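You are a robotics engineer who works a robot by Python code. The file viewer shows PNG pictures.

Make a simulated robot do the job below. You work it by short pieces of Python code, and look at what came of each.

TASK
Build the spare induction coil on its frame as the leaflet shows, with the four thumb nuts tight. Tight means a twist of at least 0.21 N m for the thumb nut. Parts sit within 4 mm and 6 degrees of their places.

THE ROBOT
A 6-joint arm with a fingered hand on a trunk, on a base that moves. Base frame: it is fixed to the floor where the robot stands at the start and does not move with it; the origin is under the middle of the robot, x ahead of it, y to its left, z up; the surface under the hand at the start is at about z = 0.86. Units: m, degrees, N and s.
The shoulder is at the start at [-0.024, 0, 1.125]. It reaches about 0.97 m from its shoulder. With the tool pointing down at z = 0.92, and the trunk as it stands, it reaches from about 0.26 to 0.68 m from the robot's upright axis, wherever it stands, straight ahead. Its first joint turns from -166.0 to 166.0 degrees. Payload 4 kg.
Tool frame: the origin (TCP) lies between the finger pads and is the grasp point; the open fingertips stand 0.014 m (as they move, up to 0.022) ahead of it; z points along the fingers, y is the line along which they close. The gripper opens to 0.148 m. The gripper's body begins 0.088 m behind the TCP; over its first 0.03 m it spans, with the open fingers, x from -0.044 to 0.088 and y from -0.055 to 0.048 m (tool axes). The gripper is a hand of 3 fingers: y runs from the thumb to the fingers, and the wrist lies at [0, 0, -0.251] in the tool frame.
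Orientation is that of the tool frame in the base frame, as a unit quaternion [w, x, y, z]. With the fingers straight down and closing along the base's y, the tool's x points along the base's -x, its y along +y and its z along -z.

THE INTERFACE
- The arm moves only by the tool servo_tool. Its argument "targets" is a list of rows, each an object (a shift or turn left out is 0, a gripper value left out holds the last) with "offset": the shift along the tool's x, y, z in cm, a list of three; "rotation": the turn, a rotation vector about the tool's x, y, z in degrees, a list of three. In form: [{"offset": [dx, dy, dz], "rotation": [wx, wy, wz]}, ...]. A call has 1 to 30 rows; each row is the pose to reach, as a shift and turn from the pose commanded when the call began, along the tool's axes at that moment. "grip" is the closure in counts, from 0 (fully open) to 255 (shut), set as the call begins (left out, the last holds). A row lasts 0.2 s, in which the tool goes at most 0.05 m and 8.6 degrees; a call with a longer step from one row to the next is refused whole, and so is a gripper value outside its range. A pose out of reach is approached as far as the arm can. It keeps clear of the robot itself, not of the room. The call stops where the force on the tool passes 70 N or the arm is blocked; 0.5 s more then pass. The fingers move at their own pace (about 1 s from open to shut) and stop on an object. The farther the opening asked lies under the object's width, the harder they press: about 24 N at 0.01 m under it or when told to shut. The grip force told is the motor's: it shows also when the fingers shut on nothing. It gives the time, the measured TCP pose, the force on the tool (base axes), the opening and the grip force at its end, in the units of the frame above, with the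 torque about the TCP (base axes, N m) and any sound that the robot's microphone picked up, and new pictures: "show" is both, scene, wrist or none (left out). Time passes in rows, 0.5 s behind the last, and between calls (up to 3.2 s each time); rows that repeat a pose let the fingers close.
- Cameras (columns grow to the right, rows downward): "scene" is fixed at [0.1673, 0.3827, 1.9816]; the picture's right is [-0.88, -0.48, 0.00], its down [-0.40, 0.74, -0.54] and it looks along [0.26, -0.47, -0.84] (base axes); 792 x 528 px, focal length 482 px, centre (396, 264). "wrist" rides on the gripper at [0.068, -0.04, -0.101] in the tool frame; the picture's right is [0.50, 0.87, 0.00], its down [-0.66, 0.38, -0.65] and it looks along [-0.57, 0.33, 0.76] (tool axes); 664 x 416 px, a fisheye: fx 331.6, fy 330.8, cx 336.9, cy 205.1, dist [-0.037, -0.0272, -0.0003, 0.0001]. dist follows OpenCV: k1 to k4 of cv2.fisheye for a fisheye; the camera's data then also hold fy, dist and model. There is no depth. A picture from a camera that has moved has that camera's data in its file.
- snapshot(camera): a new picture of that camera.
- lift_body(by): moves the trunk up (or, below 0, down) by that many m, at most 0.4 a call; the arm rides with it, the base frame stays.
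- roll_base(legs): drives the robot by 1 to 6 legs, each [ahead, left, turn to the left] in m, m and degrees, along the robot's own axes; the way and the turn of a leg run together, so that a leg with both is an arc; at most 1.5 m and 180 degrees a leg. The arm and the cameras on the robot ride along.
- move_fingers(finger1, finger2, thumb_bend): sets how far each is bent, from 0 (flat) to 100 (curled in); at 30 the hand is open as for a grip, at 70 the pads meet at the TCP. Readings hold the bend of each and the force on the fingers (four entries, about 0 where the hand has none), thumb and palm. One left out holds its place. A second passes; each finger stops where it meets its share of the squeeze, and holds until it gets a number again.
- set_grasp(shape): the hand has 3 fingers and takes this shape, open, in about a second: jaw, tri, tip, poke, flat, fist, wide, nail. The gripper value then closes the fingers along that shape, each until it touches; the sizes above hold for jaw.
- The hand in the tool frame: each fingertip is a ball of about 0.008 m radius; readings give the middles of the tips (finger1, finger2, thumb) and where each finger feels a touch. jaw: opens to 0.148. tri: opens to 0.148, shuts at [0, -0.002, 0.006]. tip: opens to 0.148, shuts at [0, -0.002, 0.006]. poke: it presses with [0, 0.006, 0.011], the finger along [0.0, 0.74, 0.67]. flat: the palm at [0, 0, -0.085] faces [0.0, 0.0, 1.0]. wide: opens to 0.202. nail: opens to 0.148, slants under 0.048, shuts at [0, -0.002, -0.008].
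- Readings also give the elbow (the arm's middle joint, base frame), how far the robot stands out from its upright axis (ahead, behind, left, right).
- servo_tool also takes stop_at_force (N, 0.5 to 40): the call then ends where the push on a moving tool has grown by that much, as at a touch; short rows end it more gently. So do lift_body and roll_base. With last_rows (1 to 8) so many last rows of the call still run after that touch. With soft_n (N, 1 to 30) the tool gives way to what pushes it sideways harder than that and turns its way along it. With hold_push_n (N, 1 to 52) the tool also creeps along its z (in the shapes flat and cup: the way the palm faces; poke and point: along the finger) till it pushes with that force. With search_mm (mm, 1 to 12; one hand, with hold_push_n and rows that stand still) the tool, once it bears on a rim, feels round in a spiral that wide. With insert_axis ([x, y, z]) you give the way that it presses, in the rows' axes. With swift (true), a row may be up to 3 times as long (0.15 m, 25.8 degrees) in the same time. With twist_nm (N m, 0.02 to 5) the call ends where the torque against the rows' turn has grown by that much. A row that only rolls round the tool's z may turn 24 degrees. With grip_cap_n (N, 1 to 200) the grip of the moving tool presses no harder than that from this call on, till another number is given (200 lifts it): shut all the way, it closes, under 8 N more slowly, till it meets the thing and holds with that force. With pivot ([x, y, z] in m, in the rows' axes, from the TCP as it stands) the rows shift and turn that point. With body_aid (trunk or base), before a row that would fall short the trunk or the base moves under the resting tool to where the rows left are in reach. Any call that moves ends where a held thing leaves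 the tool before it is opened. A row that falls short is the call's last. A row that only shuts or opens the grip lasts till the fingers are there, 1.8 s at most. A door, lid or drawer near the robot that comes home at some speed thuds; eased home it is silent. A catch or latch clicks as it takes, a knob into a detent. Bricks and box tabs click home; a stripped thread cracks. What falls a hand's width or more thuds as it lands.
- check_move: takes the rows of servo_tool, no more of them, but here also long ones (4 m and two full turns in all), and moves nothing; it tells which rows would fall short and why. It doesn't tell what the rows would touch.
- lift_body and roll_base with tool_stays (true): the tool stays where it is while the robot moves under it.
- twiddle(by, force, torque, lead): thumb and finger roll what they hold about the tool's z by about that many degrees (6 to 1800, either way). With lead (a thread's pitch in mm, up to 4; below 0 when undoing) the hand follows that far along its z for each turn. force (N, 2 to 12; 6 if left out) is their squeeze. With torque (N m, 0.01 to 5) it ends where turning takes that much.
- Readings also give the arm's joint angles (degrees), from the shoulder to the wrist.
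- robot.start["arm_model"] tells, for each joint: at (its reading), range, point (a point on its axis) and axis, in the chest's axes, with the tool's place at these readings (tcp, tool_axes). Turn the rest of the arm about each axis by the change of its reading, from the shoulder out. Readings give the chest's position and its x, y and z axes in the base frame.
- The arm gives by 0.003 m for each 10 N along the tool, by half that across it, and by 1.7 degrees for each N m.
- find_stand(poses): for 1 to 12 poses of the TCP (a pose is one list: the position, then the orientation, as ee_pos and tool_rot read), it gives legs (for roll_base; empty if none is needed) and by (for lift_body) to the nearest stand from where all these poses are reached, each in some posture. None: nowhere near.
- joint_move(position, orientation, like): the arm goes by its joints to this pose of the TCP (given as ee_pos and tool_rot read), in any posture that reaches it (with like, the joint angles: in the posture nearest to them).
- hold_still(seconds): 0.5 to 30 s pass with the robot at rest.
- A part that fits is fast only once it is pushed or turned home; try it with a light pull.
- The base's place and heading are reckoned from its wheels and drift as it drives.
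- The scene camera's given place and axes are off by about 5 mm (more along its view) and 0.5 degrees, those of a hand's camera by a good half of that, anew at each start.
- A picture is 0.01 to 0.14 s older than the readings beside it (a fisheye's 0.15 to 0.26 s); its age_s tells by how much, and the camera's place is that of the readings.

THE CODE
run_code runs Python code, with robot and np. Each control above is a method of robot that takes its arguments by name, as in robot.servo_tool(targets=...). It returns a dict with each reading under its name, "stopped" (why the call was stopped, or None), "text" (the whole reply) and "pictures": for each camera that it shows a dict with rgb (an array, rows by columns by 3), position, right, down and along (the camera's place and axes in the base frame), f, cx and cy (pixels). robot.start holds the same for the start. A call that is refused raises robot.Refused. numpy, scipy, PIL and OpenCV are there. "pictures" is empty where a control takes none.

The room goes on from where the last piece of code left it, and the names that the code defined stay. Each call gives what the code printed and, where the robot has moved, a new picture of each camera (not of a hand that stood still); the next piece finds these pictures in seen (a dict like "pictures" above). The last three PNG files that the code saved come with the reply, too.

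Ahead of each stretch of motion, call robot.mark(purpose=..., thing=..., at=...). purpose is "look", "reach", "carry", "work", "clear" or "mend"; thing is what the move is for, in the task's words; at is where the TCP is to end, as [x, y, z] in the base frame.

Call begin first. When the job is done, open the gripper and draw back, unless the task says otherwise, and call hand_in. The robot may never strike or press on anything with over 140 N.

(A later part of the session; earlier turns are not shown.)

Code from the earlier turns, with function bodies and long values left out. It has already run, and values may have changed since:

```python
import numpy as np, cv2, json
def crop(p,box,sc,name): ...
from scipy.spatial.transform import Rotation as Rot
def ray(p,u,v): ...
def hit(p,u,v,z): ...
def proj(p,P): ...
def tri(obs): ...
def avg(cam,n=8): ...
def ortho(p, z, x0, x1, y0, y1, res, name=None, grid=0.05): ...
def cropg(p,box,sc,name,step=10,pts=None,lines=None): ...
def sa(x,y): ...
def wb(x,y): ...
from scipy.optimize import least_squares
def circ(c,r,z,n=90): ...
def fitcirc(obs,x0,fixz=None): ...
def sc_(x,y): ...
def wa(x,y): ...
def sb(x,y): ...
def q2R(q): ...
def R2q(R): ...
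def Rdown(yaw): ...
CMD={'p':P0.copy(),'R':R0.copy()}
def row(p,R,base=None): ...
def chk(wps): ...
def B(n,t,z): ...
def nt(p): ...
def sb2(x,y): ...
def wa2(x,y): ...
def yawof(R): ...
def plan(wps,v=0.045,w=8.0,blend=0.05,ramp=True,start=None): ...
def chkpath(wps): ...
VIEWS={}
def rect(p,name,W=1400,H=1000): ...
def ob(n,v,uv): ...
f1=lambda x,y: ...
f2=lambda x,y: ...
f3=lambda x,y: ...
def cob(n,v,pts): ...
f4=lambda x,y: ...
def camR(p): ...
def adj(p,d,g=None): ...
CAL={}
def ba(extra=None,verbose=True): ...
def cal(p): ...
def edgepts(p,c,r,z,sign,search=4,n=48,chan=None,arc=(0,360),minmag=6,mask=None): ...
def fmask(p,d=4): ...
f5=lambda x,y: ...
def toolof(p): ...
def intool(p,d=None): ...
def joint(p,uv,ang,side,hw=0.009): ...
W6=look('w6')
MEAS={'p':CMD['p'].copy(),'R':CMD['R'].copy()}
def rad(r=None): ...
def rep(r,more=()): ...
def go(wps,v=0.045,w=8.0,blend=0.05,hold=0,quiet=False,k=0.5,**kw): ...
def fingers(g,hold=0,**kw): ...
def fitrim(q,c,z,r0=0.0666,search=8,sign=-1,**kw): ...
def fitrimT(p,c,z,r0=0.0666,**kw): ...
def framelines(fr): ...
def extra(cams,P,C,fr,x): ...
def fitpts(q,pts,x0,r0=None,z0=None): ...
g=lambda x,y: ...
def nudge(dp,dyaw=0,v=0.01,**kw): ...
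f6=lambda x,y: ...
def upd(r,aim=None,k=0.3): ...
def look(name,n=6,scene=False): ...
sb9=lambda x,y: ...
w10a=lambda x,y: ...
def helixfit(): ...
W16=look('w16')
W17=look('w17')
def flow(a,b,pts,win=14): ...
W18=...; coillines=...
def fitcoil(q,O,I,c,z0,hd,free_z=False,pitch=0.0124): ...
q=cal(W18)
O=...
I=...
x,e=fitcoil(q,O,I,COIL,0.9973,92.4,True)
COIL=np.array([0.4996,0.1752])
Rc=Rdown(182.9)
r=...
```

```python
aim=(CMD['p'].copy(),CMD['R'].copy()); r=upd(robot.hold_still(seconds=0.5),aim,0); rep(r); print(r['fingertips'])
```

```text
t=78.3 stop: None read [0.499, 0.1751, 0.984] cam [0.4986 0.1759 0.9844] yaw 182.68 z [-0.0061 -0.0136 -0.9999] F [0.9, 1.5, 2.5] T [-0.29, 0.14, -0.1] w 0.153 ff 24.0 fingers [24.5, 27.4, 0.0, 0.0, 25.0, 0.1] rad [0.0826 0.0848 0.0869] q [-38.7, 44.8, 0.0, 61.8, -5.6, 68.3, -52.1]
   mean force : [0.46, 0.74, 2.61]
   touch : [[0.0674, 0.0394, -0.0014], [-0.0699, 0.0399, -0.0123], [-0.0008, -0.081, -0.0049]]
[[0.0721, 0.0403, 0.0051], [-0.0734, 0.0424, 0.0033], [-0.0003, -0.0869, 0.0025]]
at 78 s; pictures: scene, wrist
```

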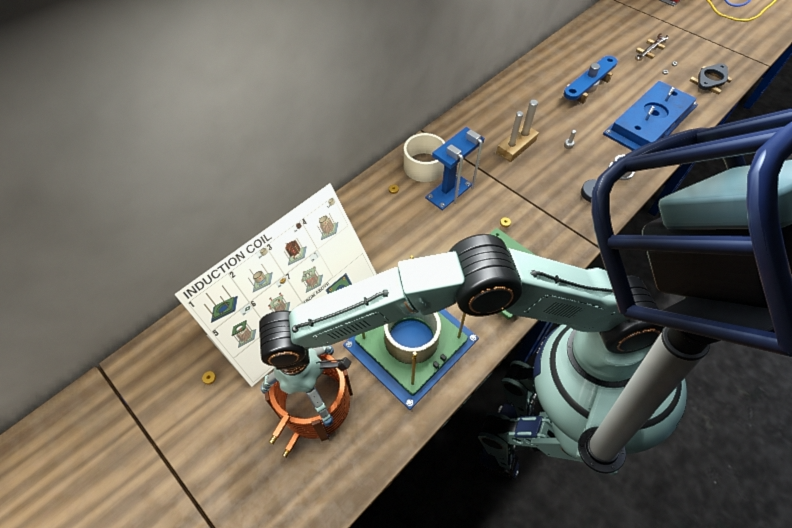

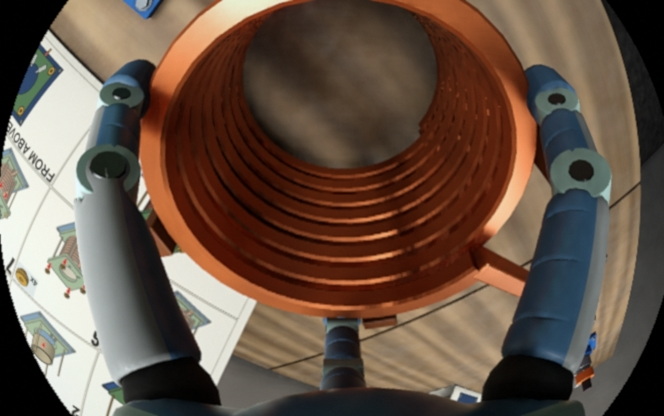

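```python
W20=look('w20')
robot.mark(purpose='carry',thing='coil',at=[0.379,-0.065,1.01])
r=go([(CMD['p']+[0,0,0.022],CMD['R'])],v=0.008,hold=2,k=0); print(r['fingertips'])
W21=look('w21',scene=True)
PT=[(478,258),(420,127),(378,322),(165,245),(300,308),(510,275)]
print(flow(W20,W21,PT,10).tolist())
```

```text
t=80.1 stop: stopped in row 6: the held thing left the tool; the commanded pose is now the measured one read [0.5043, 0.178, 1.0112] cam [0.5039 0.1783 1.0108] yaw 182.99 z [ 0.0132  0.0021 -0.9999] F [-0.2, -0.2, -1.0] T [0.01, 0.03, 0.01] w 0.0554 ff 15.7 fingers [0.0, 0.0, 0.0, 0.0, 0.1, 0.1] rad [0.0261 0.0273 0.0337] q [-38.8, 43.1, 0.0, 60.6, -5.5, 69.8, -52.5]
   mean force : [6.94, 3.31, 7.37]
   stopped in row 6 : the held thing left the tool; the commanded pose is now the measured one
[[0.0227, 0.0128, 0.0014], [-0.0238, 0.0134, 0.002], [0.001, -0.0337, 0.0033]]
[[-70.63, -50.74], [59.4, 343.73], [-75.61, -73.83], [55.36, -31.28], [82.99, -68.76], [-54.38, -32.07]]
at 82 s; pictures: scene, wrist
```

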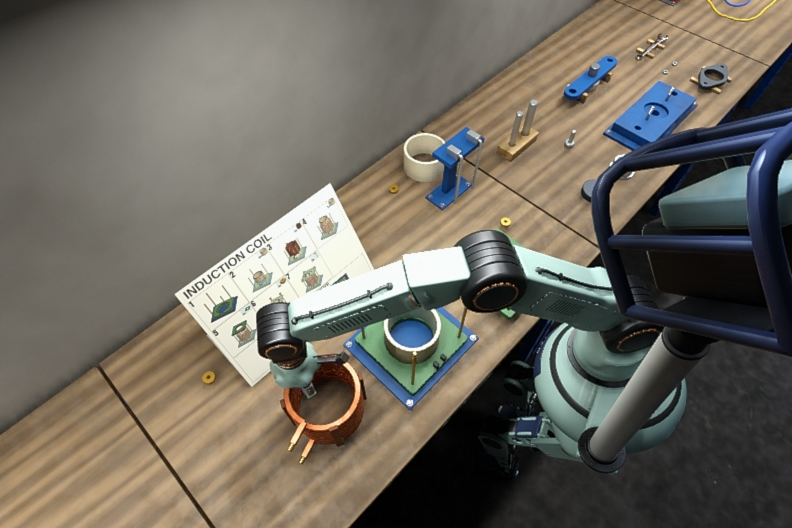

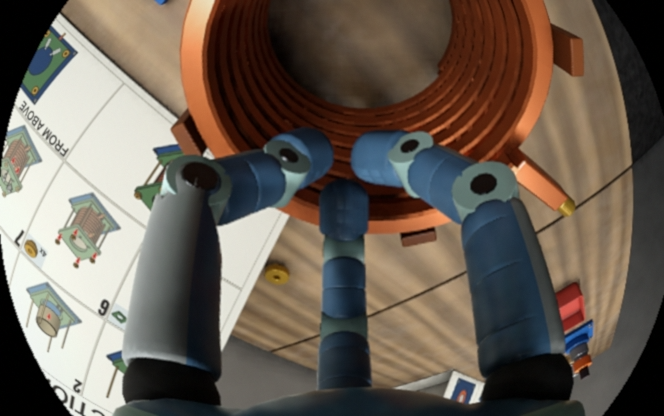

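```python
q=cal(W21)
cropg(q,(0,0,664,416),2,'a.png',step=50)
O=[(181,50),(190,110),(552,50),(535,115),(320,226),(400,229)]
I=[(206,50),(213,100),(530,50),(518,105)]
x,e=fitcoil(q,O,I,[0.47,0.18],0.998,97,False); print(x,e)
for nm,uv in dict(barR=(577,57),barM=(419,241),barL=(179,132),leadtip=(570,212)).items():
    h=hit(q,*uv,x[2]+(0.003 if nm!='leadtip' else 0)); print(nm,np.round(np.hypot(*(h[:2]-x[:2])),4),np.round(np.degrees(np.arctan2(h[1]-x[1],h[0]-x[0])),1))
cropg(adj(VIEWS['w21_s'],CAL['ds']),(255,335,385,475),8,'b.png',lines=coillines(x,0.998,97));
```

```text
[0.4668 0.1708 0.9976] [-0.3 -0.4  0.4 -2.1  1.1 -0.5 -0.4 -1.2 -1.4 -3.  -1.1]
barR 0.0852 140.1
barM 0.0855 50.3
barL 0.0838 -44.7
leadtip 0.1358 94.8
at 82 s; pictures: a.png, b.png
```

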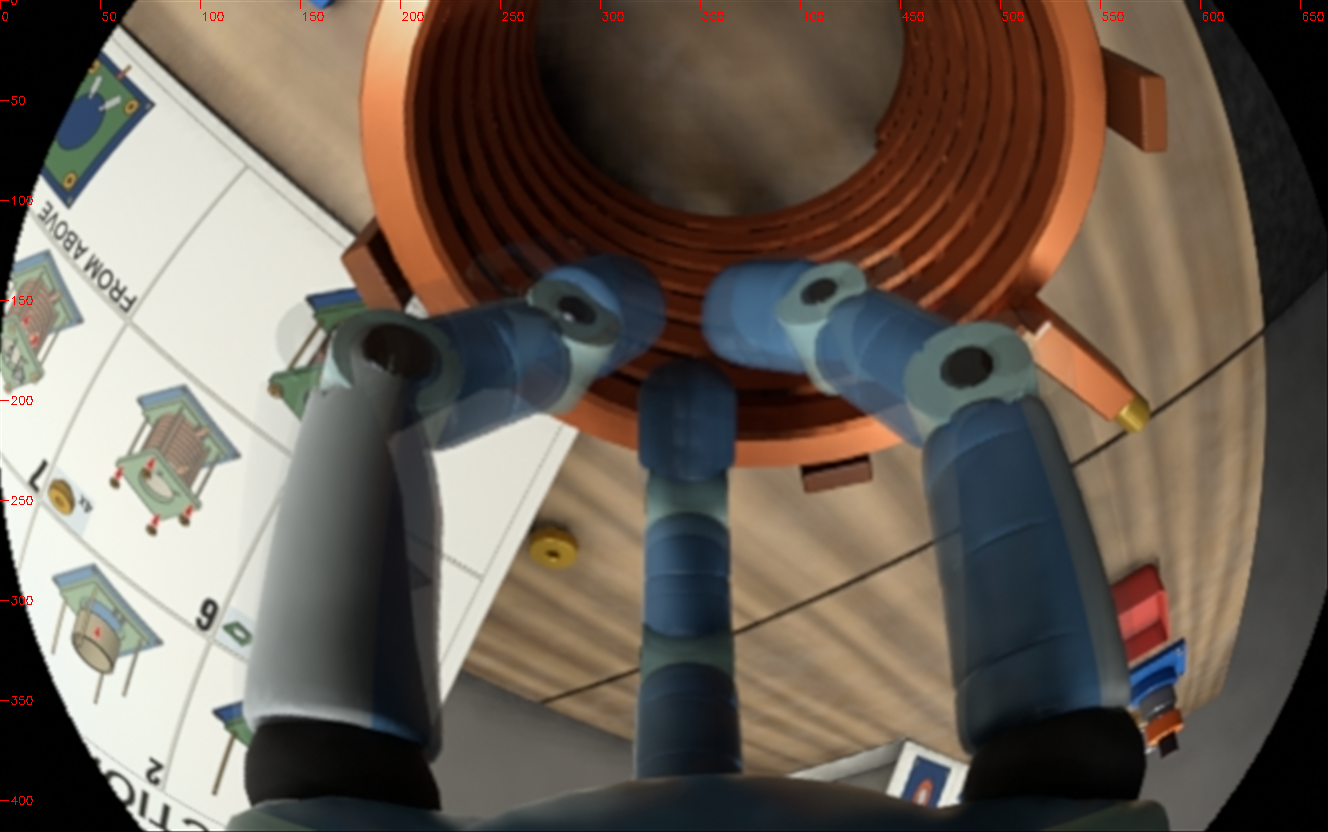

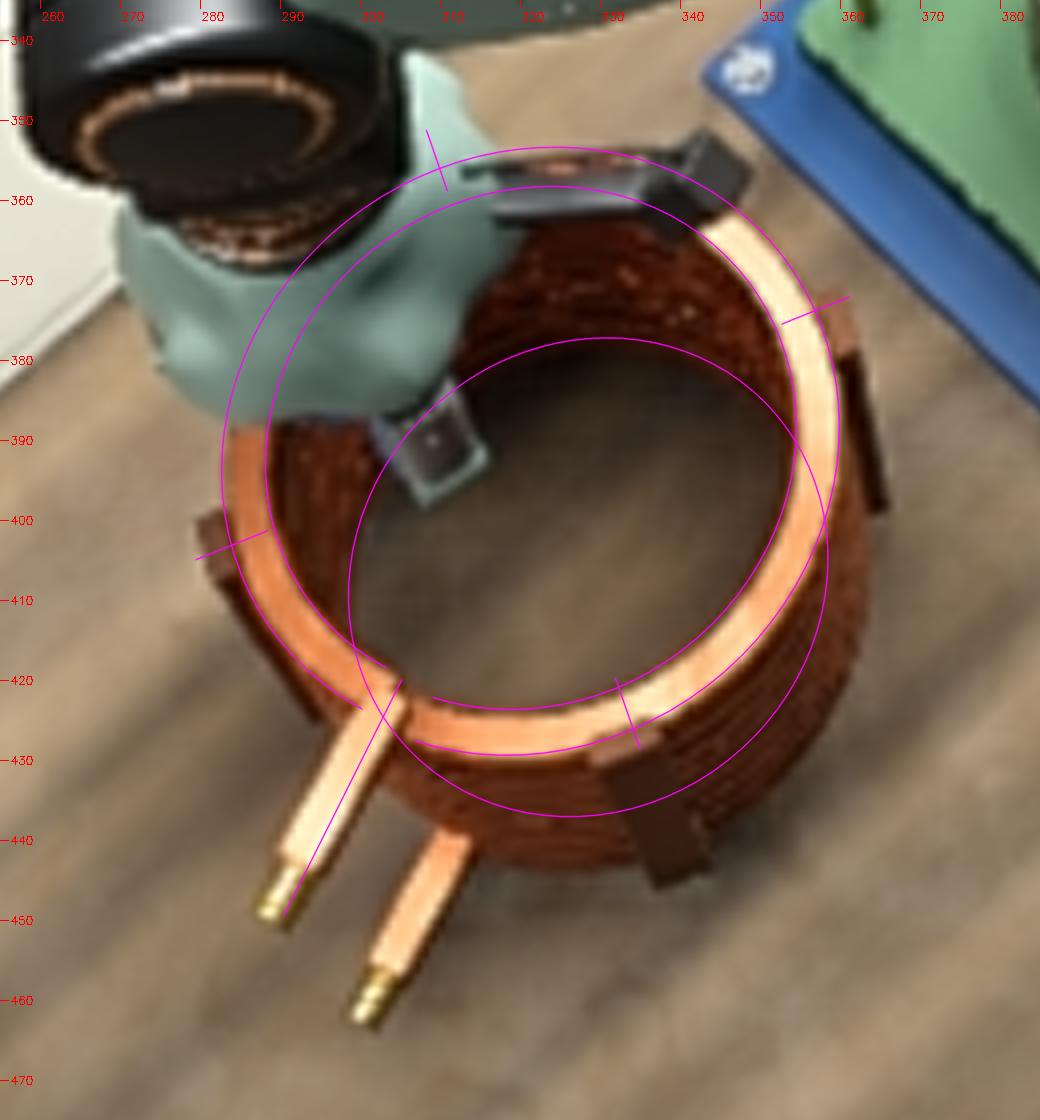

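```python
COIL=np.array([0.4670,0.1713]); Rc=Rdown(190)
robot.mark(purpose='mend',thing='coil',at=[0.467,0.1713,0.963])
r=go([([COIL[0],COIL[1],1.014],Rc),([COIL[0],COIL[1],0.963],Rc)],v=0.018,blend=0.02,grip=205); print(r['fingertips'])
if max(r['finger forces'])<2 and not r['stopped']: r=fingers(0); print(r['fingertips'])
```

```text
t=83.2 stop: None read [0.4654, 0.1701, 0.9603] cam [0.4662 0.1704 0.9612] yaw 189.87 z [-0.0019 -0.0064 -1.    ] F [-0.2, 0.3, 0.4] T [-0.01, 0.0, -0.01] w 0.0405 ff 0.0 fingers [0.0, 0.0, 0.0, 0.0, 0.0, 0.1] rad [0.0273 0.0279 0.0286] q [-40.0, 40.8, 0.0, 73.7, -5.9, 60.1, -57.1]
[[0.0243, 0.0125, 0.0059], [-0.024, 0.0142, 0.006], [-0.0003, -0.0286, 0.0063]]
t=88.7 stop: None read [0.464, 0.1667, 0.971] cam [0.4648 0.1672 0.9706] yaw 189.74 z [ 0.0089 -0.0853 -0.9963] F [-1.6, -4.1, 16.7] T [-2.61, -0.08, 0.06] w 0.1557 ff 0.0 fingers [51.6, 43.6, 0.0, 0.1, 70.4, 0.0] rad [0.0596 0.0619 0.055 ] q [-41.4, 41.9, 0.0, 70.6, -10.0, 65.0, -54.0]
   mean force : [-2.44, -0.61, 12.04]
   touch : [[0.0572, 0.0329, -0.0126], [-0.0577, 0.0354, -0.0121], [-0.0013, -0.0711, -0.0076]]
[[0.052, 0.0291, 0.015], [-0.0541, 0.0301, 0.0145], [0.0012, -0.055, 0.0119]]
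at 90 s; pictures: scene, wrist
```

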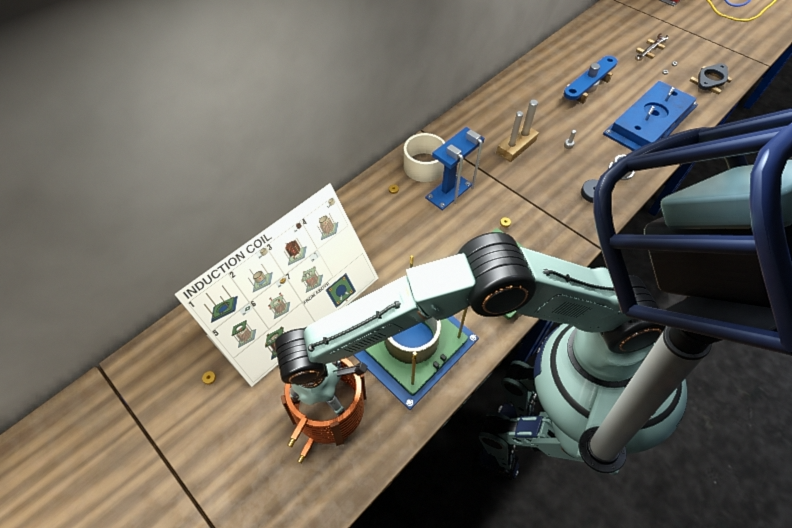

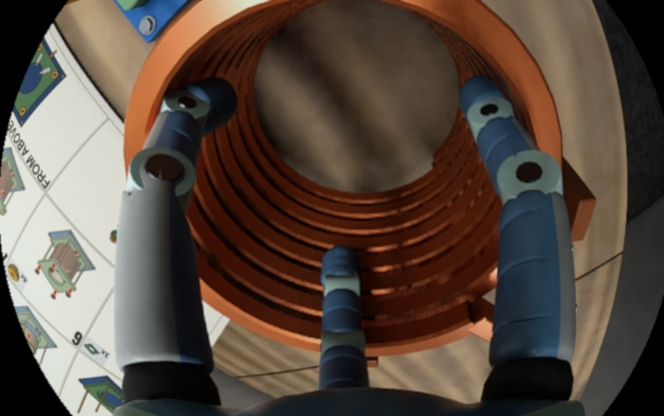

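```python
W22=look('w22')
robot.mark(purpose='carry',thing='coil',at=[0.379,-0.065,1.0])
pm,Rm=MEAS['p'].copy(),MEAS['R'].copy()
r=go([(pm+[0,0,0.002],Rm),(pm+[0,0,0.026],Rm)],v=0.007,w=2.5,blend=0.004,hold=2,k=0); print(r['fingertips'])
W23=look('w23',scene=True)
PT=[(478,308),(436,160),(372,360),(580,215),(290,345),(140,110)]
print(flow(W22,W23,PT,10).tolist())
```

```text
t=96.8 stop: None read [0.4642, 0.1666, 0.9928] cam [0.465  0.1673 0.9925] yaw 189.59 z [ 0.0048 -0.0937 -0.9956] F [0.6, 0.3, -17.9] T [-0.46, -0.02, -0.01] w 0.16 ff 0.0 fingers [61.3, 64.9, 0.0, 0.1, 47.1, 0.0] rad [0.0672 0.0731 0.0507] q [-41.8, 40.5, 0.0, 69.2, -10.1, 68.2, -53.9]
   mean force : [0.22, 0.2, -16.93]
   touch : [[0.0555, 0.0407, -0.0232], [-0.0572, 0.0404, -0.036], [0.0037, -0.0582, 0.0121]]
[[0.0504, 0.0444, 0.0117], [-0.0573, 0.0454, 0.0106], [-0.0002, -0.0507, 0.0083]]
[[10.2, 6.5], [180.57, -50.01], [0.4, 3.16], [-1.65, -6.02], [144.35, 10.28], [26.52, -36.69]]
at 104 s; pictures: scene, wrist
```

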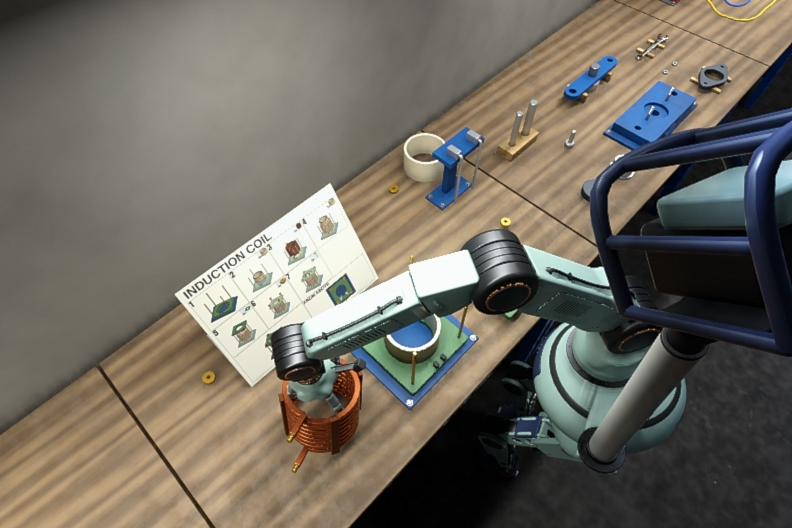

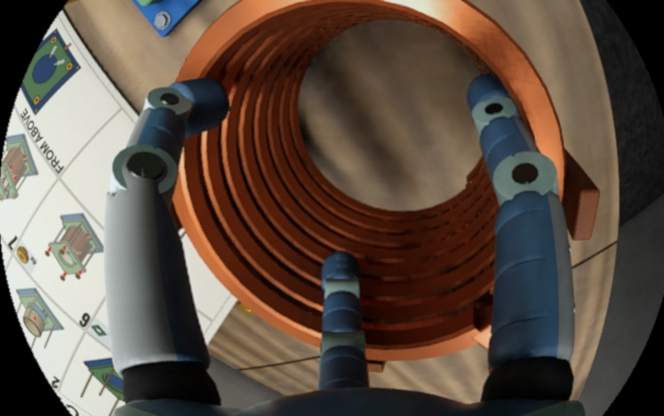

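```python
W24=look('w24',scene=True)
cropg(W24,(130,0,640,400),2.4,'a.png',step=20)
cropg(VIEWS['w24_s'],(265,350,385,485),8,'b.png')
for nm,p,L in [('w16',W16,[(122,163),(204,121),(558,168),(490,116)]),('w17',W17,[(107,163),(188,117),(562,168),(496,114)]),('w6',W6,[(160,167),(253,141),(513,175),(439,133)])]:
    print(nm,'thumb PIP,DIP',joint(p,L[0],-np.pi/2,0),joint(p,L[1],-np.pi/2,0,0.008),'f1',joint(p,L[2],np.pi/6,0),joint(p,L[3],np.pi/6,0,0.008),'tips',[np.round([np.hypot(*t[:2]),t[2]],4) for t in p['tips'][[2,0]]])
```

```text
w16 thumb PIP,DIP [ 0.0658 -0.0474] [ 0.0542 -0.0157] f1 [ 0.0635 -0.0465] [ 0.0573 -0.0126] tips [array([0.0501, 0.0078]), array([0.0476, 0.008 ])]
w17 thumb PIP,DIP [ 0.0692 -0.0495] [ 0.0593 -0.0172] f1 [ 0.0644 -0.0471] [ 0.0595 -0.0129] tips [array([0.0542, 0.0062]), array([0.0484, 0.0066])]
w6 thumb PIP,DIP [ 0.0567 -0.0432] [ 0.0375 -0.0148] f1 [ 0.0519 -0.0423] [ 0.0394 -0.0101] tips [array([0.0218, 0.0059]), array([0.0214, 0.0058])]
at 113 s; pictures: a.png, b.png
```

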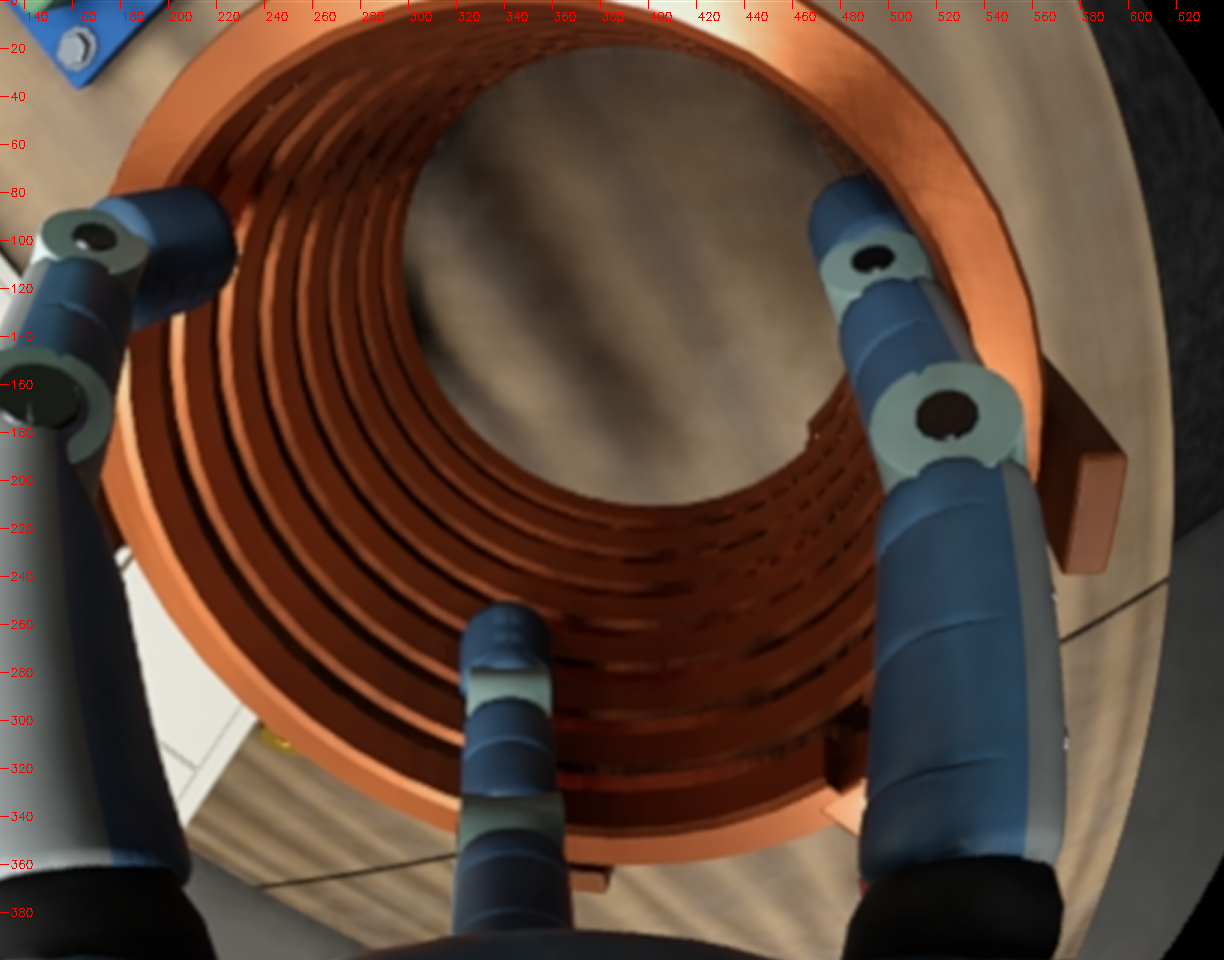

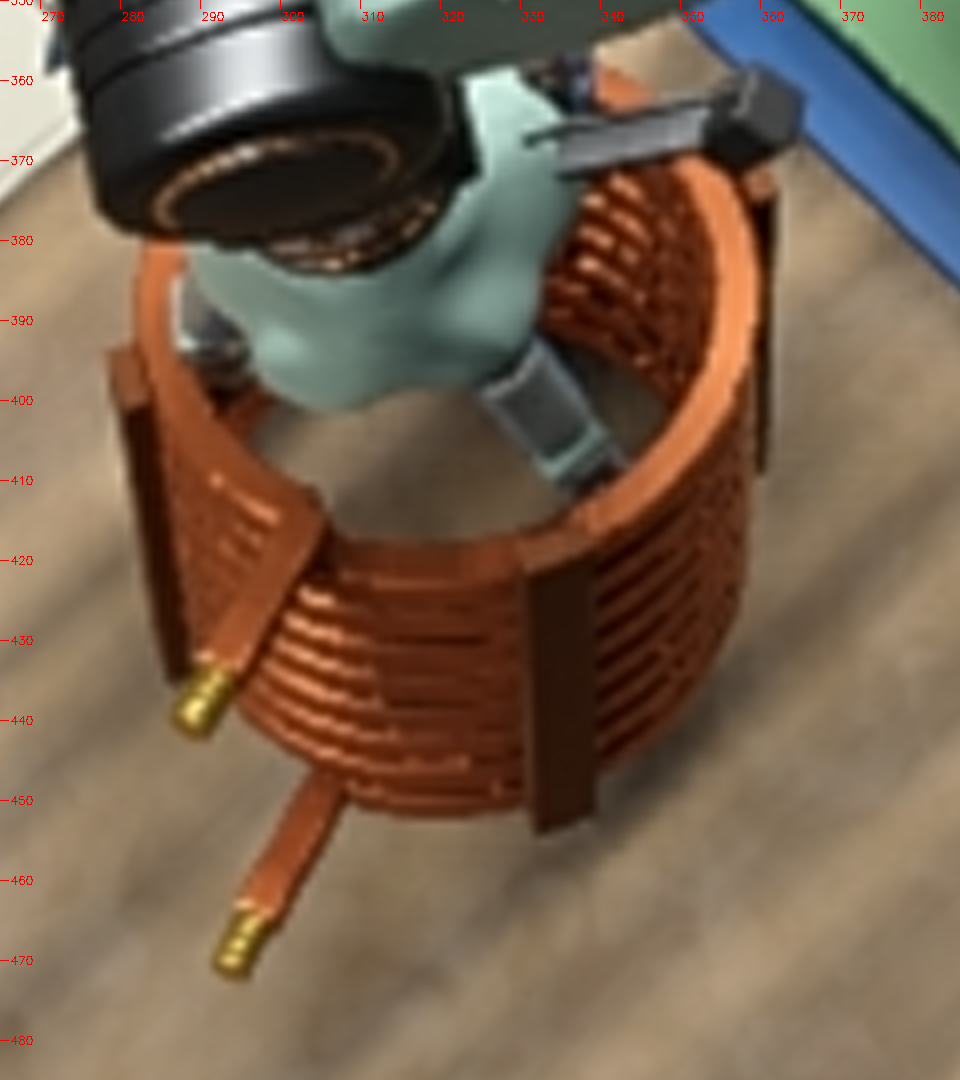

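```python
def cpt(d,r_,z): return np.array([r_*np.cos(np.radians(d)),r_*np.sin(np.radians(d)),z])
CM={'tipU':cpt(0,0.131,0.001),'tipL':cpt(0,0.131,-0.127),'b45':cpt(45,0.0845,0.003),'b135':cpt(135,0.0845,0.003),'b225':cpt(225,0.0845,0.003),'b315':cpt(315,0.0845,0.003),'b45lo':cpt(45,0.088,-0.136)}
def coilpose(ptobs,edgeobs,x0):
    def f(x):
        R=Rot.from_rotvec([x[3],x[4],0]).as_matrix()@Rot.from_euler('z',x[5]).as_matrix(); o=[]
        for q,k,uv,w in ptobs: o+=list((proj(q,x[:3]+R@CM[k])-uv)*w)
        for q,kind,pts,w in edgeobs:
            r_,z0={'O':(0.0797,0),'I':(0.0687,0),'B':(0.0687,-0.1215)}[kind]; a=np.linspace(0,2*np.pi,720)
            L=np.stack([r_*np.cos(-a),r_*np.sin(-a),z0-0.0124*a/2/np.pi],-1); U=proj(q,x[:3]+L@R.T)
            for uv in pts:
                i=np.argmin(((U-uv)**2).sum(1)); i=min(max(i,1),718); t_=U[i+1]-U[i-1]; t_/=np.linalg.norm(t_); d=np.array(uv)-U[i]; o.append((t_[0]*d[1]-t_[1]*d[0])*w)
        return np.array(o)
    o=least_squares(f,x0,loss='soft_l1',diff_step=None,x_scale=[.001,.001,.001,.01,.01,.01]); x=o.x
    R=Rot.from_rotvec([x[3],x[4],0]).as_matrix()@Rot.from_euler('z',x[5]).as_matrix()
    print('top',np.round(x[:3],4),'tilt deg',np.round(np.degrees(x[3:5]),2),'heading %.1f'%np.degrees(x[5]),'bottom',np.round(x[:3]+R@[0,0,-0.136],4),'res',np.round(o.fun,1).tolist()); return x[:3],R
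qs=adj(VIEWS['w24_s'],CAL['ds']); q=cal(W24); g=lambda x,y:(265+x/8,350+y/8); h=lambda x,y:(130+x/2.4,y/2.4)
cp,cR=coilpose([(qs,'tipU',g(190,722),2),(qs,'tipL',g(231,962),2),(qs,'b45',g(555,552),2),(qs,'b315',g(127,375),2),(qs,'b135',g(762,182),2),(qs,'b45lo',g(566,822),1),(q,'b45',h(1093,513),0.5)],
 [(q,'B',[h(*a) for a in [(403,250),(450,110),(620,45),(470,430),(650,506),(780,468)]],0.5),(q,'O',[h(*a) for a in [(130,160),(1040,380),(940,160),(300,760),(640,863)]],0.5)],[.465,.175,1.01,0.25,0,np.radians(94)])
a=np.radians(np.arange(0,360,15)); low=[cp+cR@cpt(d,0.088,-0.136) for d in (45,135,225,315)]; print(np.round(low,4))
```

```text
code51:12: RuntimeWarning: invalid value encountered in divide
  i=np.argmin(((U-uv)**2).sum(1)); i=min(max(i,1),718); t_=U[i+1]-U[i-1]; t_/=np.linalg.norm(t_); d=np.array(uv)-U[i]; o.append((t_[0]*d[1]-t_[1]*d[0])*w)
top [0.4669 0.1668 1.0129] tilt deg [14.23  2.47] heading 97.7 bottom [0.4611 0.2003 0.8812] res [-0.1, -0.3, -0.8, -1.4, 0.3, -0.2, -1.1, 0.4, -1.2, -3.4, 0.1, 0.2, 0.6, -0.1, 0.8, -2.0, -0.6, 0.1, -0.0, -0.3, -0.0, 0.2, 4.2, -2.8, -1.8]
[[0.3914 0.2515 0.8973]
 [0.4075 0.1321 0.8663]
 [0.5308 0.149  0.8652]
 [0.5147 0.2684 0.8962]]
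at 113 s; pictures: none, as the robot has not moved
```

```python
robot.mark(purpose='mend',thing='coil',at=[0.465,0.18,0.98])
piv=np.array([0.469,0.1405,0.8657]); rv=-np.radians([14.23,2.47,0]); p0,R0_=CMD['p'].copy(),CMD['R'].copy()
wps=[]
for s_ in np.linspace(0,1,7)[1:]:
    Q=Rot.from_rotvec(rv*s_).as_matrix(); wps.append((piv+Q@(p0-piv)+np.array([0.003,-0.02,0.001])*s_,Q@R0_))
print(chkpath(wps))
r=go(wps,v=0.006,w=2.5,blend=0.002,k=0); print(r['fingertips'])
if not r['stopped']:
    keep=CMD['R'].copy()
    r=go([(CMD['p']+[0,0,-0.02],CMD['R'])],v=0.003,k=0,stop_at_force=16); print(r['fingertips'])
```

```text
every row is in reach
t=115.4 stop: None read [0.4607, 0.1787, 0.982] cam [0.4613 0.1792 0.9822] yaw 189.59 z [ 0.0448 -0.3309 -0.9426] F [0.3, 0.0, -16.4] T [-0.13, 0.0, 0.0] w 0.1593 ff 0.0 fingers [35.2, 36.3, 0.1, 0.0, 45.0, 0.0] rad [0.0643 0.0665 0.0573] q [-47.1, 49.6, 0.0, 56.5, -20.7, 82.1, -46.9]
   touch : [[0.0574, 0.0327, -0.0203], [-0.0589, 0.034, -0.0178], [0.0003, -0.0651, 0.0106]]
[[0.0554, 0.0326, 0.0142], [-0.0571, 0.0341, 0.0133], [-0.0003, -0.0573, 0.009]]
t=118.5 stop: stopped in row 8: the force on the tool changed by as much as was asked; the commanded pose now lies on the row's line, as far along as the tool got read [0.463, 0.1809, 0.9775] cam [0.4631 0.1818 0.9776] yaw 189.61 z [ 0.0595 -0.3494 -0.9351] F [-0.7, 3.5, -2.2] T [-0.53, 0.08, -0.14] w 0.1597 ff 0.0 fingers [38.2, 39.0, 0.1, 0.0, 44.5, 0.1] rad [0.0641 0.0665 0.0577] q [-47.5, 50.8, 0.0, 55.4, -21.9, 82.6, -46.2]
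   touch : [[0.0572, 0.0316, -0.0202], [-0.0594, 0.0347, -0.0204], [-0.0017, -0.0641, 0.011]]
   stopped in row 8 : the force on the tool changed by as much as was asked; the commanded pose now lies on the row's line, as far along as the tool got
[[0.0554, 0.0323, 0.0142], [-0.0571, 0.0341, 0.0133], [-0.0006, -0.0577, 0.0082]]
at 119 s; pictures: scene, wrist
```

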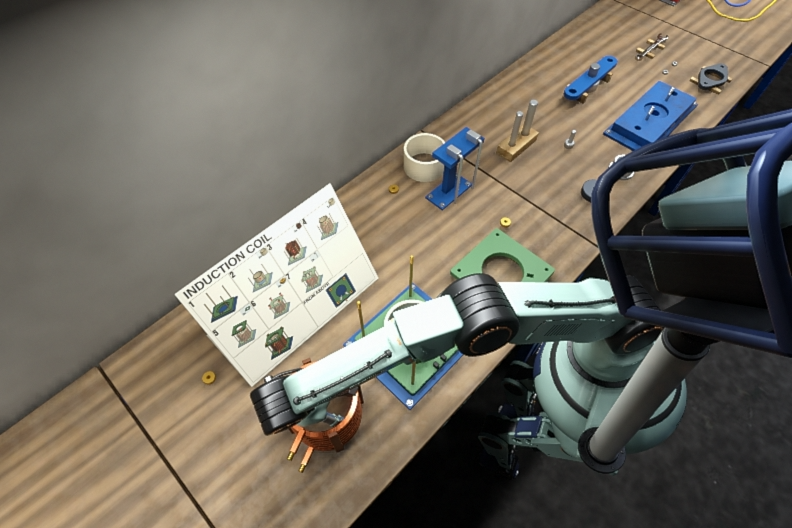

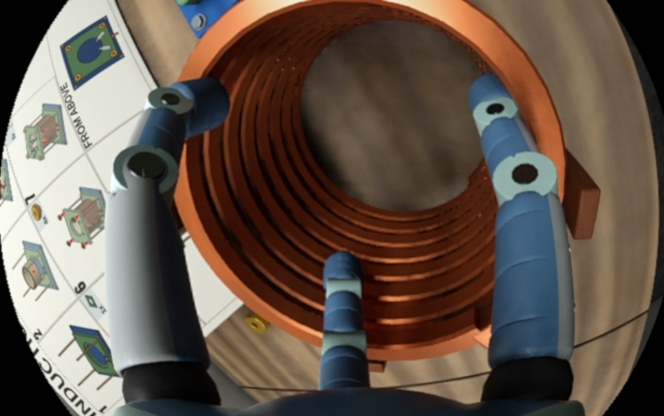

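```python
r=fingers(240,hold=1); print(r['fingertips'])
if max(r['finger forces'])<3:
    r=go([([0.465,0.183,0.985],Rdown(190))],w=6,k=0.6)
    W25=look('w25',scene=True)
    cropg(cal(W25),(0,0,664,416),2,'a.png',step=50,lines=coillines([0.465,0.183],0.9973,97.7))
    cropg(adj(VIEWS['w25_s'],CAL['ds']),(265,350,385,485),8,'b.png',lines=coillines([0.465,0.183],0.9973,97.7))
```

```text
t=122.3 stop: None read [0.4627, 0.1778, 0.9771] cam [0.4623 0.1785 0.9771] yaw 189.67 z [ 0.0513 -0.3245 -0.9445] F [1.3, 0.3, -0.1] T [0.01, 0.01, -0.05] w 0.0665 ff 0.2 fingers [0.1, 0.0, 0.0, 0.0, 0.0, 0.0] rad [0.0315 0.0345 0.0495] q [-46.9, 49.9, 0.0, 56.7, -20.7, 81.2, -46.9]
   mean force : [-1.85, 1.1, 0.45]
[[0.0272, 0.0159, 0.0058], [-0.0298, 0.0173, 0.0059], [-0.0002, -0.0495, 0.0066]]
t=124.7 stop: None read [0.4637, 0.1792, 0.9847] cam [0.4638 0.1798 0.9847] yaw 189.92 z [-0.0083  0.027  -0.9996] F [0.3, 0.4, 0.2] T [0.01, 0.01, -0.01] w 0.0128 ff 0.1 fingers [0.0, 0.0, 0.1, 0.0, 0.0, 0.0] rad [0.0143 0.0134 0.0138] q [-40.3, 39.3, 0.0, 72.6, -3.9, 61.7, -58.0]
at 125 s; pictures: scene, wrist, a.png, b.png
```

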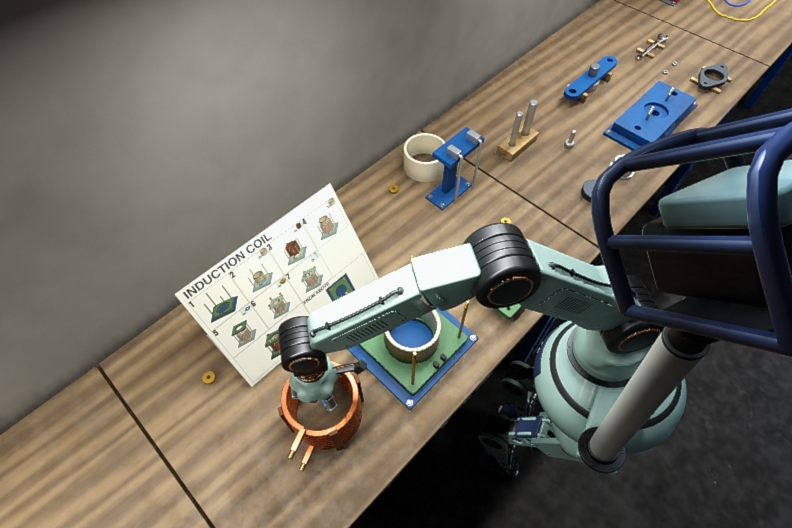

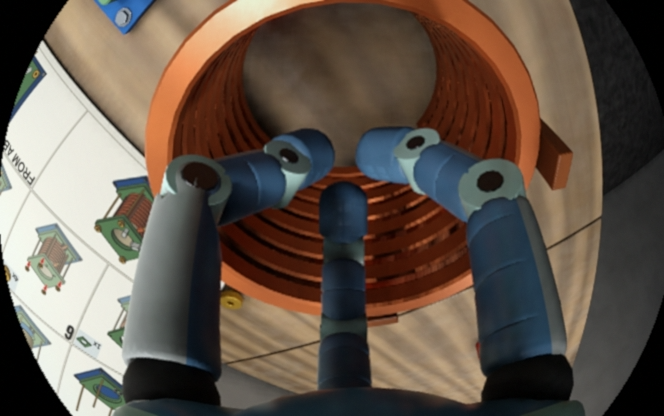

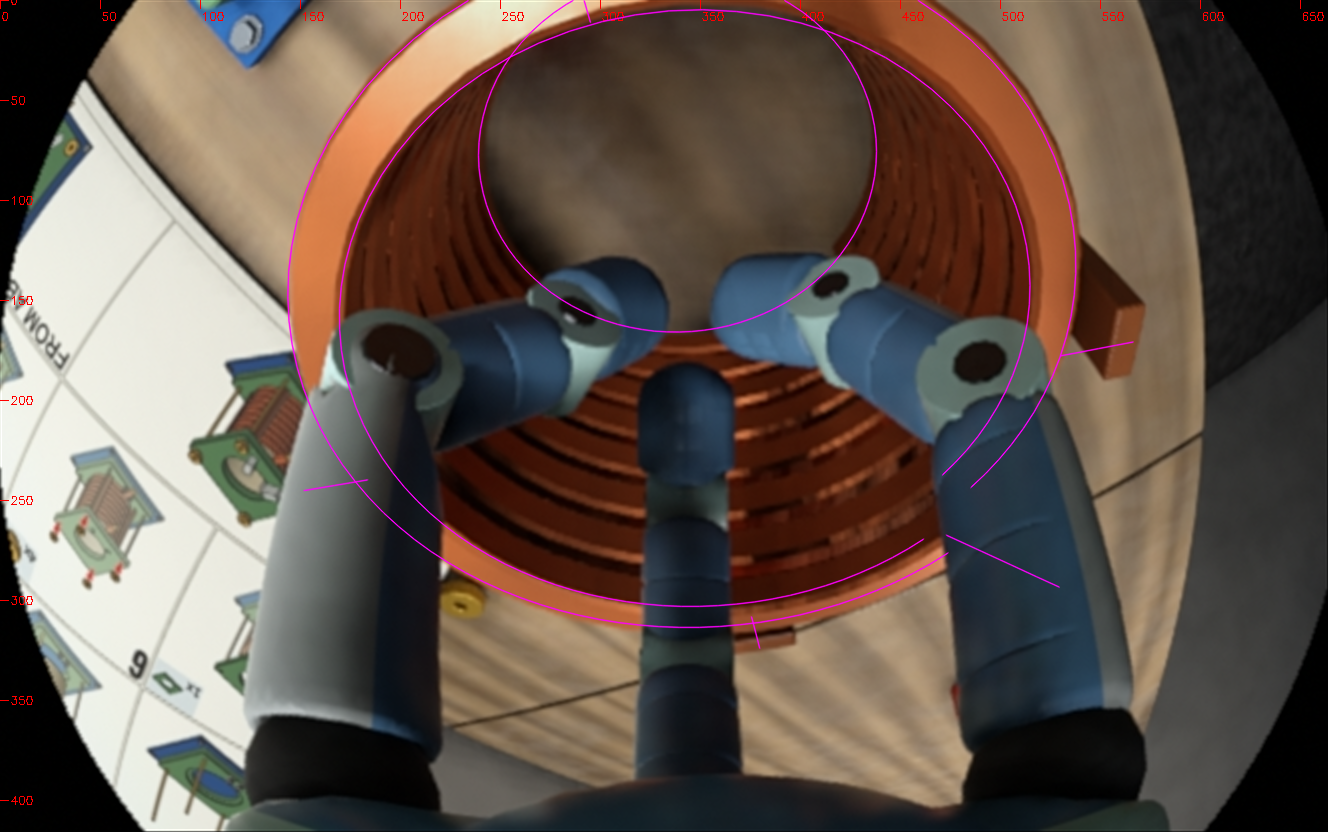

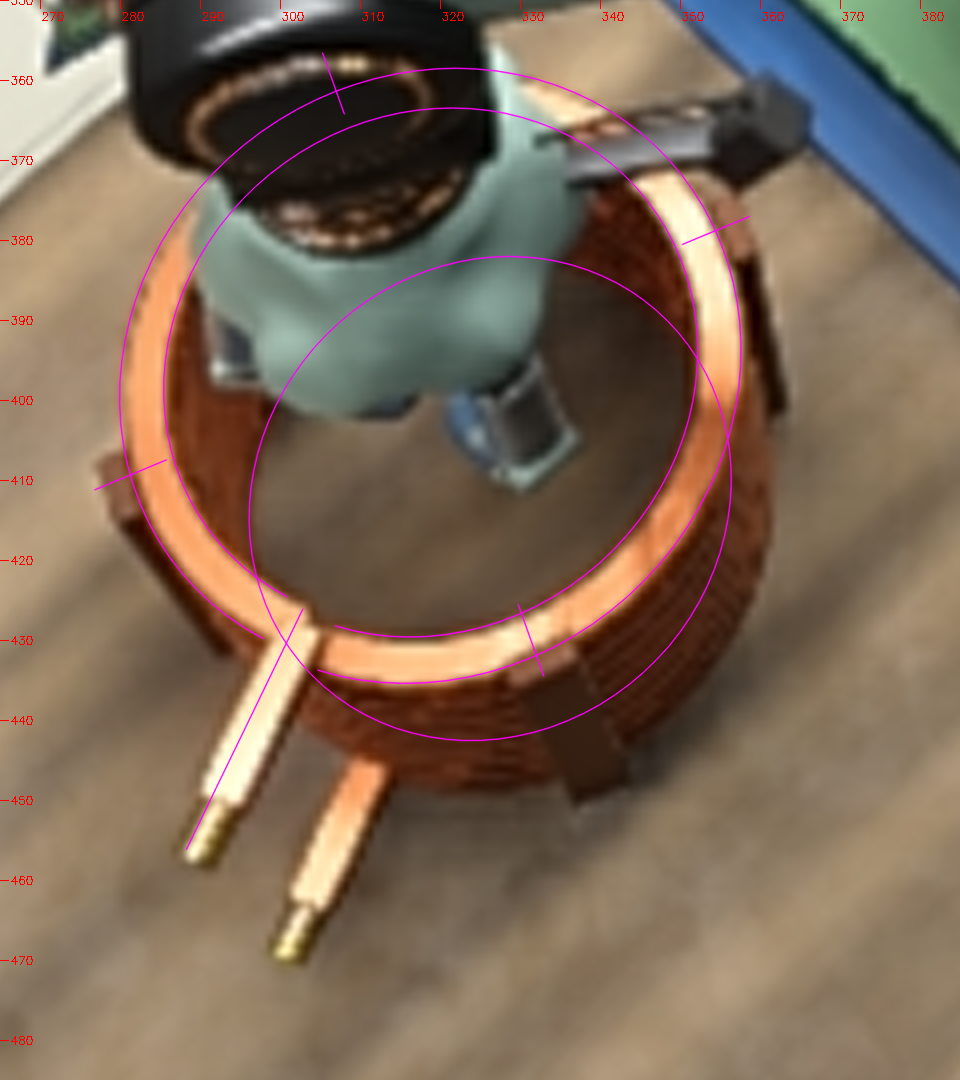

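```python
CMD['p'],CMD['R']=MEAS['p'].copy(),MEAS['R'].copy()
COIL=np.array([0.4645,0.1835]); Rc=Rdown(190)
robot.mark(purpose='mend',thing='coil',at=[0.4645,0.1835,0.926])
r=go([([COIL[0],COIL[1]+0.001,0.97],Rc),([COIL[0],COIL[1]+0.001,0.926],Rc)],v=0.015,blend=0.005,k=0.5)
if max(r['finger forces'])<3 and not r['stopped']: r=fingers(180); print(r['fingertips'])
```

```text
t=126.2 stop: None read [0.4632, 0.1825, 0.9258] cam [0.4629 0.1833 0.9257] yaw 190.11 z [-3.0e-04 -4.4e-03 -1.0e+00] F [-0.2, -0.2, 0.4] T [0.0, -0.01, 0.03] w 0.0128 ff 0.0 fingers [0.1, 0.0, 0.1, 0.2, 0.0, 0.0] rad [0.0143 0.0134 0.0138] q [-40.8, 44.6, 0.0, 73.0, -6.1, 57.0, -56.2]
t=131.7 stop: None read [0.4633, 0.1823, 0.9258] cam [0.463  0.1831 0.9257] yaw 190.10 z [-2.0e-04 -4.5e-03 -1.0e+00] F [0.2, 0.2, -2.8] T [-0.15, 0.17, -0.01] w 0.0544 ff 0.0 fingers [50.8, 51.1, 0.1, 0.0, 42.0, 0.0] rad [0.0351 0.035  0.0368] q [-40.8, 44.6, 0.0, 73.0, -6.1, 57.0, -56.2]
   mean force : [-0.37, -1.15, -0.7]
   touch : [[0.0582, 0.0345, -0.0427], [-0.059, 0.0329, -0.0435], [-0.0013, -0.0705, -0.0444]]
[[0.0299, 0.0183, 0.0049], [-0.0299, 0.0182, 0.0061], [-0.0002, -0.0368, 0.0063]]
at 132 s; pictures: scene, wrist
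```

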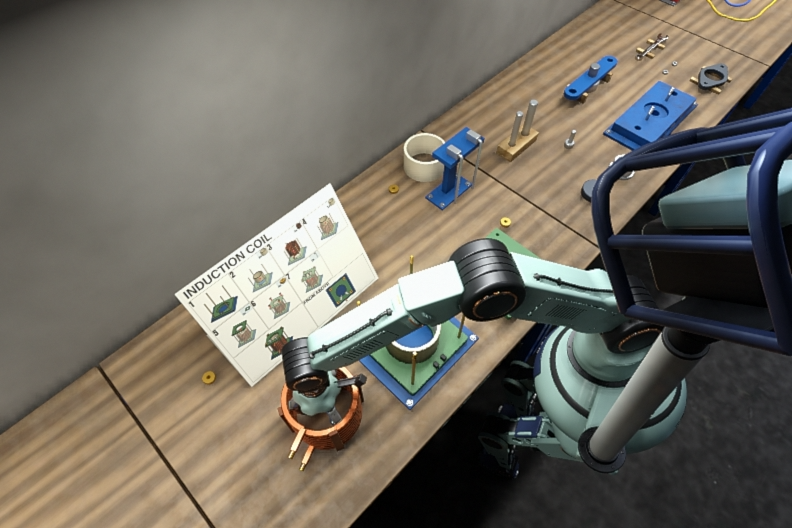

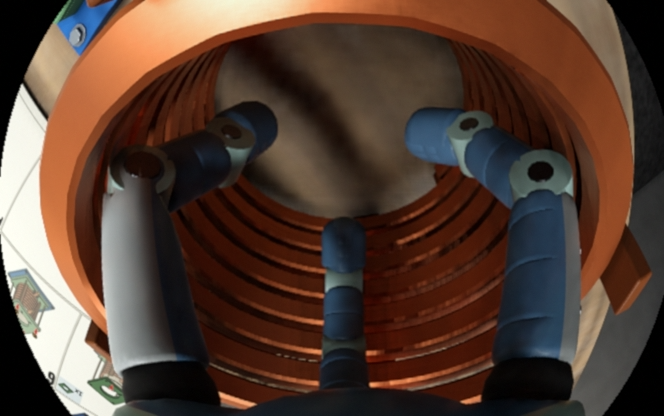

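```python
W26=look('w26',n=1)
robot.mark(purpose='carry',thing='coil',at=[0.379,-0.065,0.952])
r=go([(CMD['p']+[0,0,0.022],CMD['R'])],v=0.008,hold=2,k=0); print(r['fingertips'])
W27=look('w27',n=1)
PT=[(630,290),(437,178),(95,338),(60,200),(585,120),(340,18)]
print(flow(W26,W27,PT,10).tolist())
```

```text
t=133.4 stop: None read [0.4659, 0.1848, 0.943] cam [0.4658 0.1849 0.9427] yaw 190.16 z [-7.e-04 -4.e-03 -1.e+00] F [0.4, 0.7, -16.5] T [-0.02, 0.04, 0.04] w 0.0553 ff 0.1 fingers [54.0, 53.9, 0.1, 0.0, 44.2, 0.0] rad [0.0344 0.0333 0.0381] q [-40.9, 43.5, 0.0, 72.0, -6.0, 59.0, -56.3]
   mean force : [0.02, -0.12, -16.69]
   touch : [[0.0583, 0.0323, -0.0435], [-0.0592, 0.0329, -0.0437], [-0.0012, -0.0705, -0.0442]]
[[0.0299, 0.0171, 0.0056], [-0.0287, 0.0168, 0.0043], [0.0003, -0.0381, 0.0059]]
[[-0.39, -0.9], [0.66, -2.06], [-0.6, 0.2], [-1.22, -0.82], [-2.91, -3.87], [0.94, -0.91]]
at 133 s; pictures: scene, wrist
```

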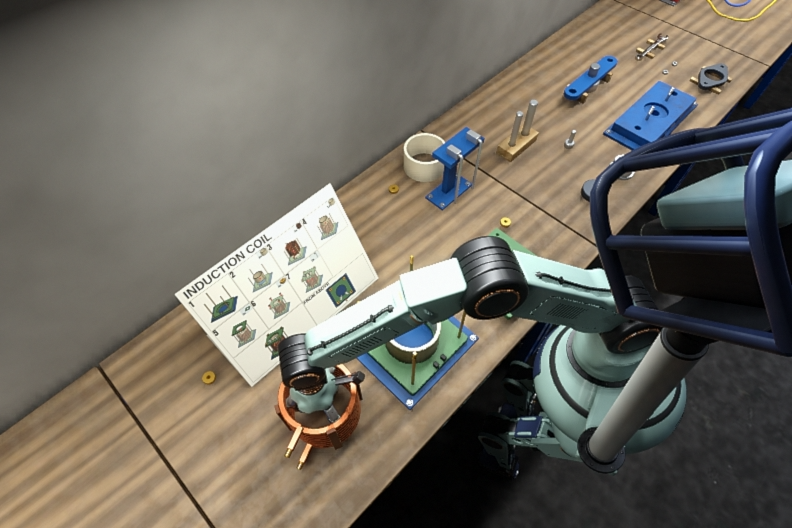

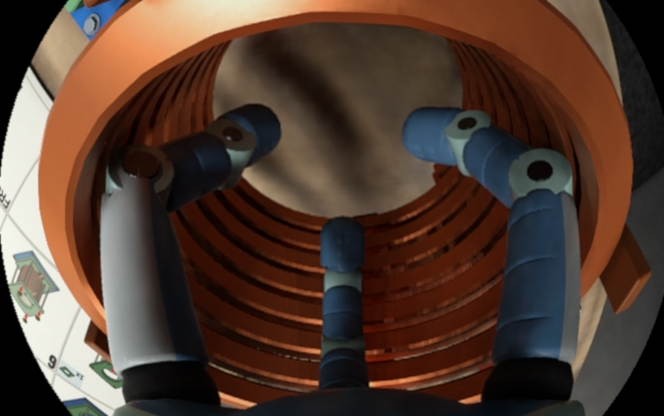

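```python
CMD['p'],CMD['R']=MEAS['p'].copy(),MEAS['R'].copy()
FC=np.array([0.3790,-0.0652]); Rf=Rdown(255.8)
wps=[([0.46,0.175,1.168],Rdown(200)),([FC[0],FC[1],1.168],Rf),([FC[0],FC[1],1.045],Rf)]
print(chkpath(wps))
r=go(wps,v=0.033,w=7,blend=0.045,k=0.6); print(r['fingertips'])
W28=look('w28',n=4,scene=True)
print(flow(W27,W28,PT,10).tolist())
cropg(cal(W28),(0,0,664,416),2,'a.png',step=50,lines=[circ(FC,0.0664,0.962),circ(FC,0.0583,0.962)]+framelines(CAL['fr'])[2:])
cropg(adj(VIEWS['w28_s'],CAL['ds']),(350,250,500,410),7,'b.png',lines=coillines(MEAS['p'],MEAS['p'][2]+0.0715,164.3));
```

```text
every row is in reach
t=137.8 stop: None read [0.3795, -0.0655, 1.0456] cam [ 0.3797 -0.0653  1.0454] yaw 255.76 z [-0.0011  0.0012 -1.    ] F [0.0, 0.3, -16.8] T [-0.01, 0.01, 0.0] w 0.0557 ff 0.1 fingers [51.9, 45.6, 0.0, 0.0, 51.4, 0.0] rad [0.0344 0.0339 0.0367] q [-22.4, 6.4, 0.0, 115.0, -3.6, 51.6, -141.3]
   touch : [[0.0578, 0.0333, -0.0427], [-0.0595, 0.0326, -0.0433], [-0.0013, -0.0704, -0.046]]
[[0.0299, 0.0171, 0.0056], [-0.0298, 0.0162, 0.006], [-0.0008, -0.0367, 0.006]]
[[4.83, -5.16], [-1.01, -0.45], [-1.7, 1.24], [-23.08, 256.03], [45.25, 174.22], [28.96, 1.63]]
at 138 s; pictures: scene, wrist, a.png, b.png
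```

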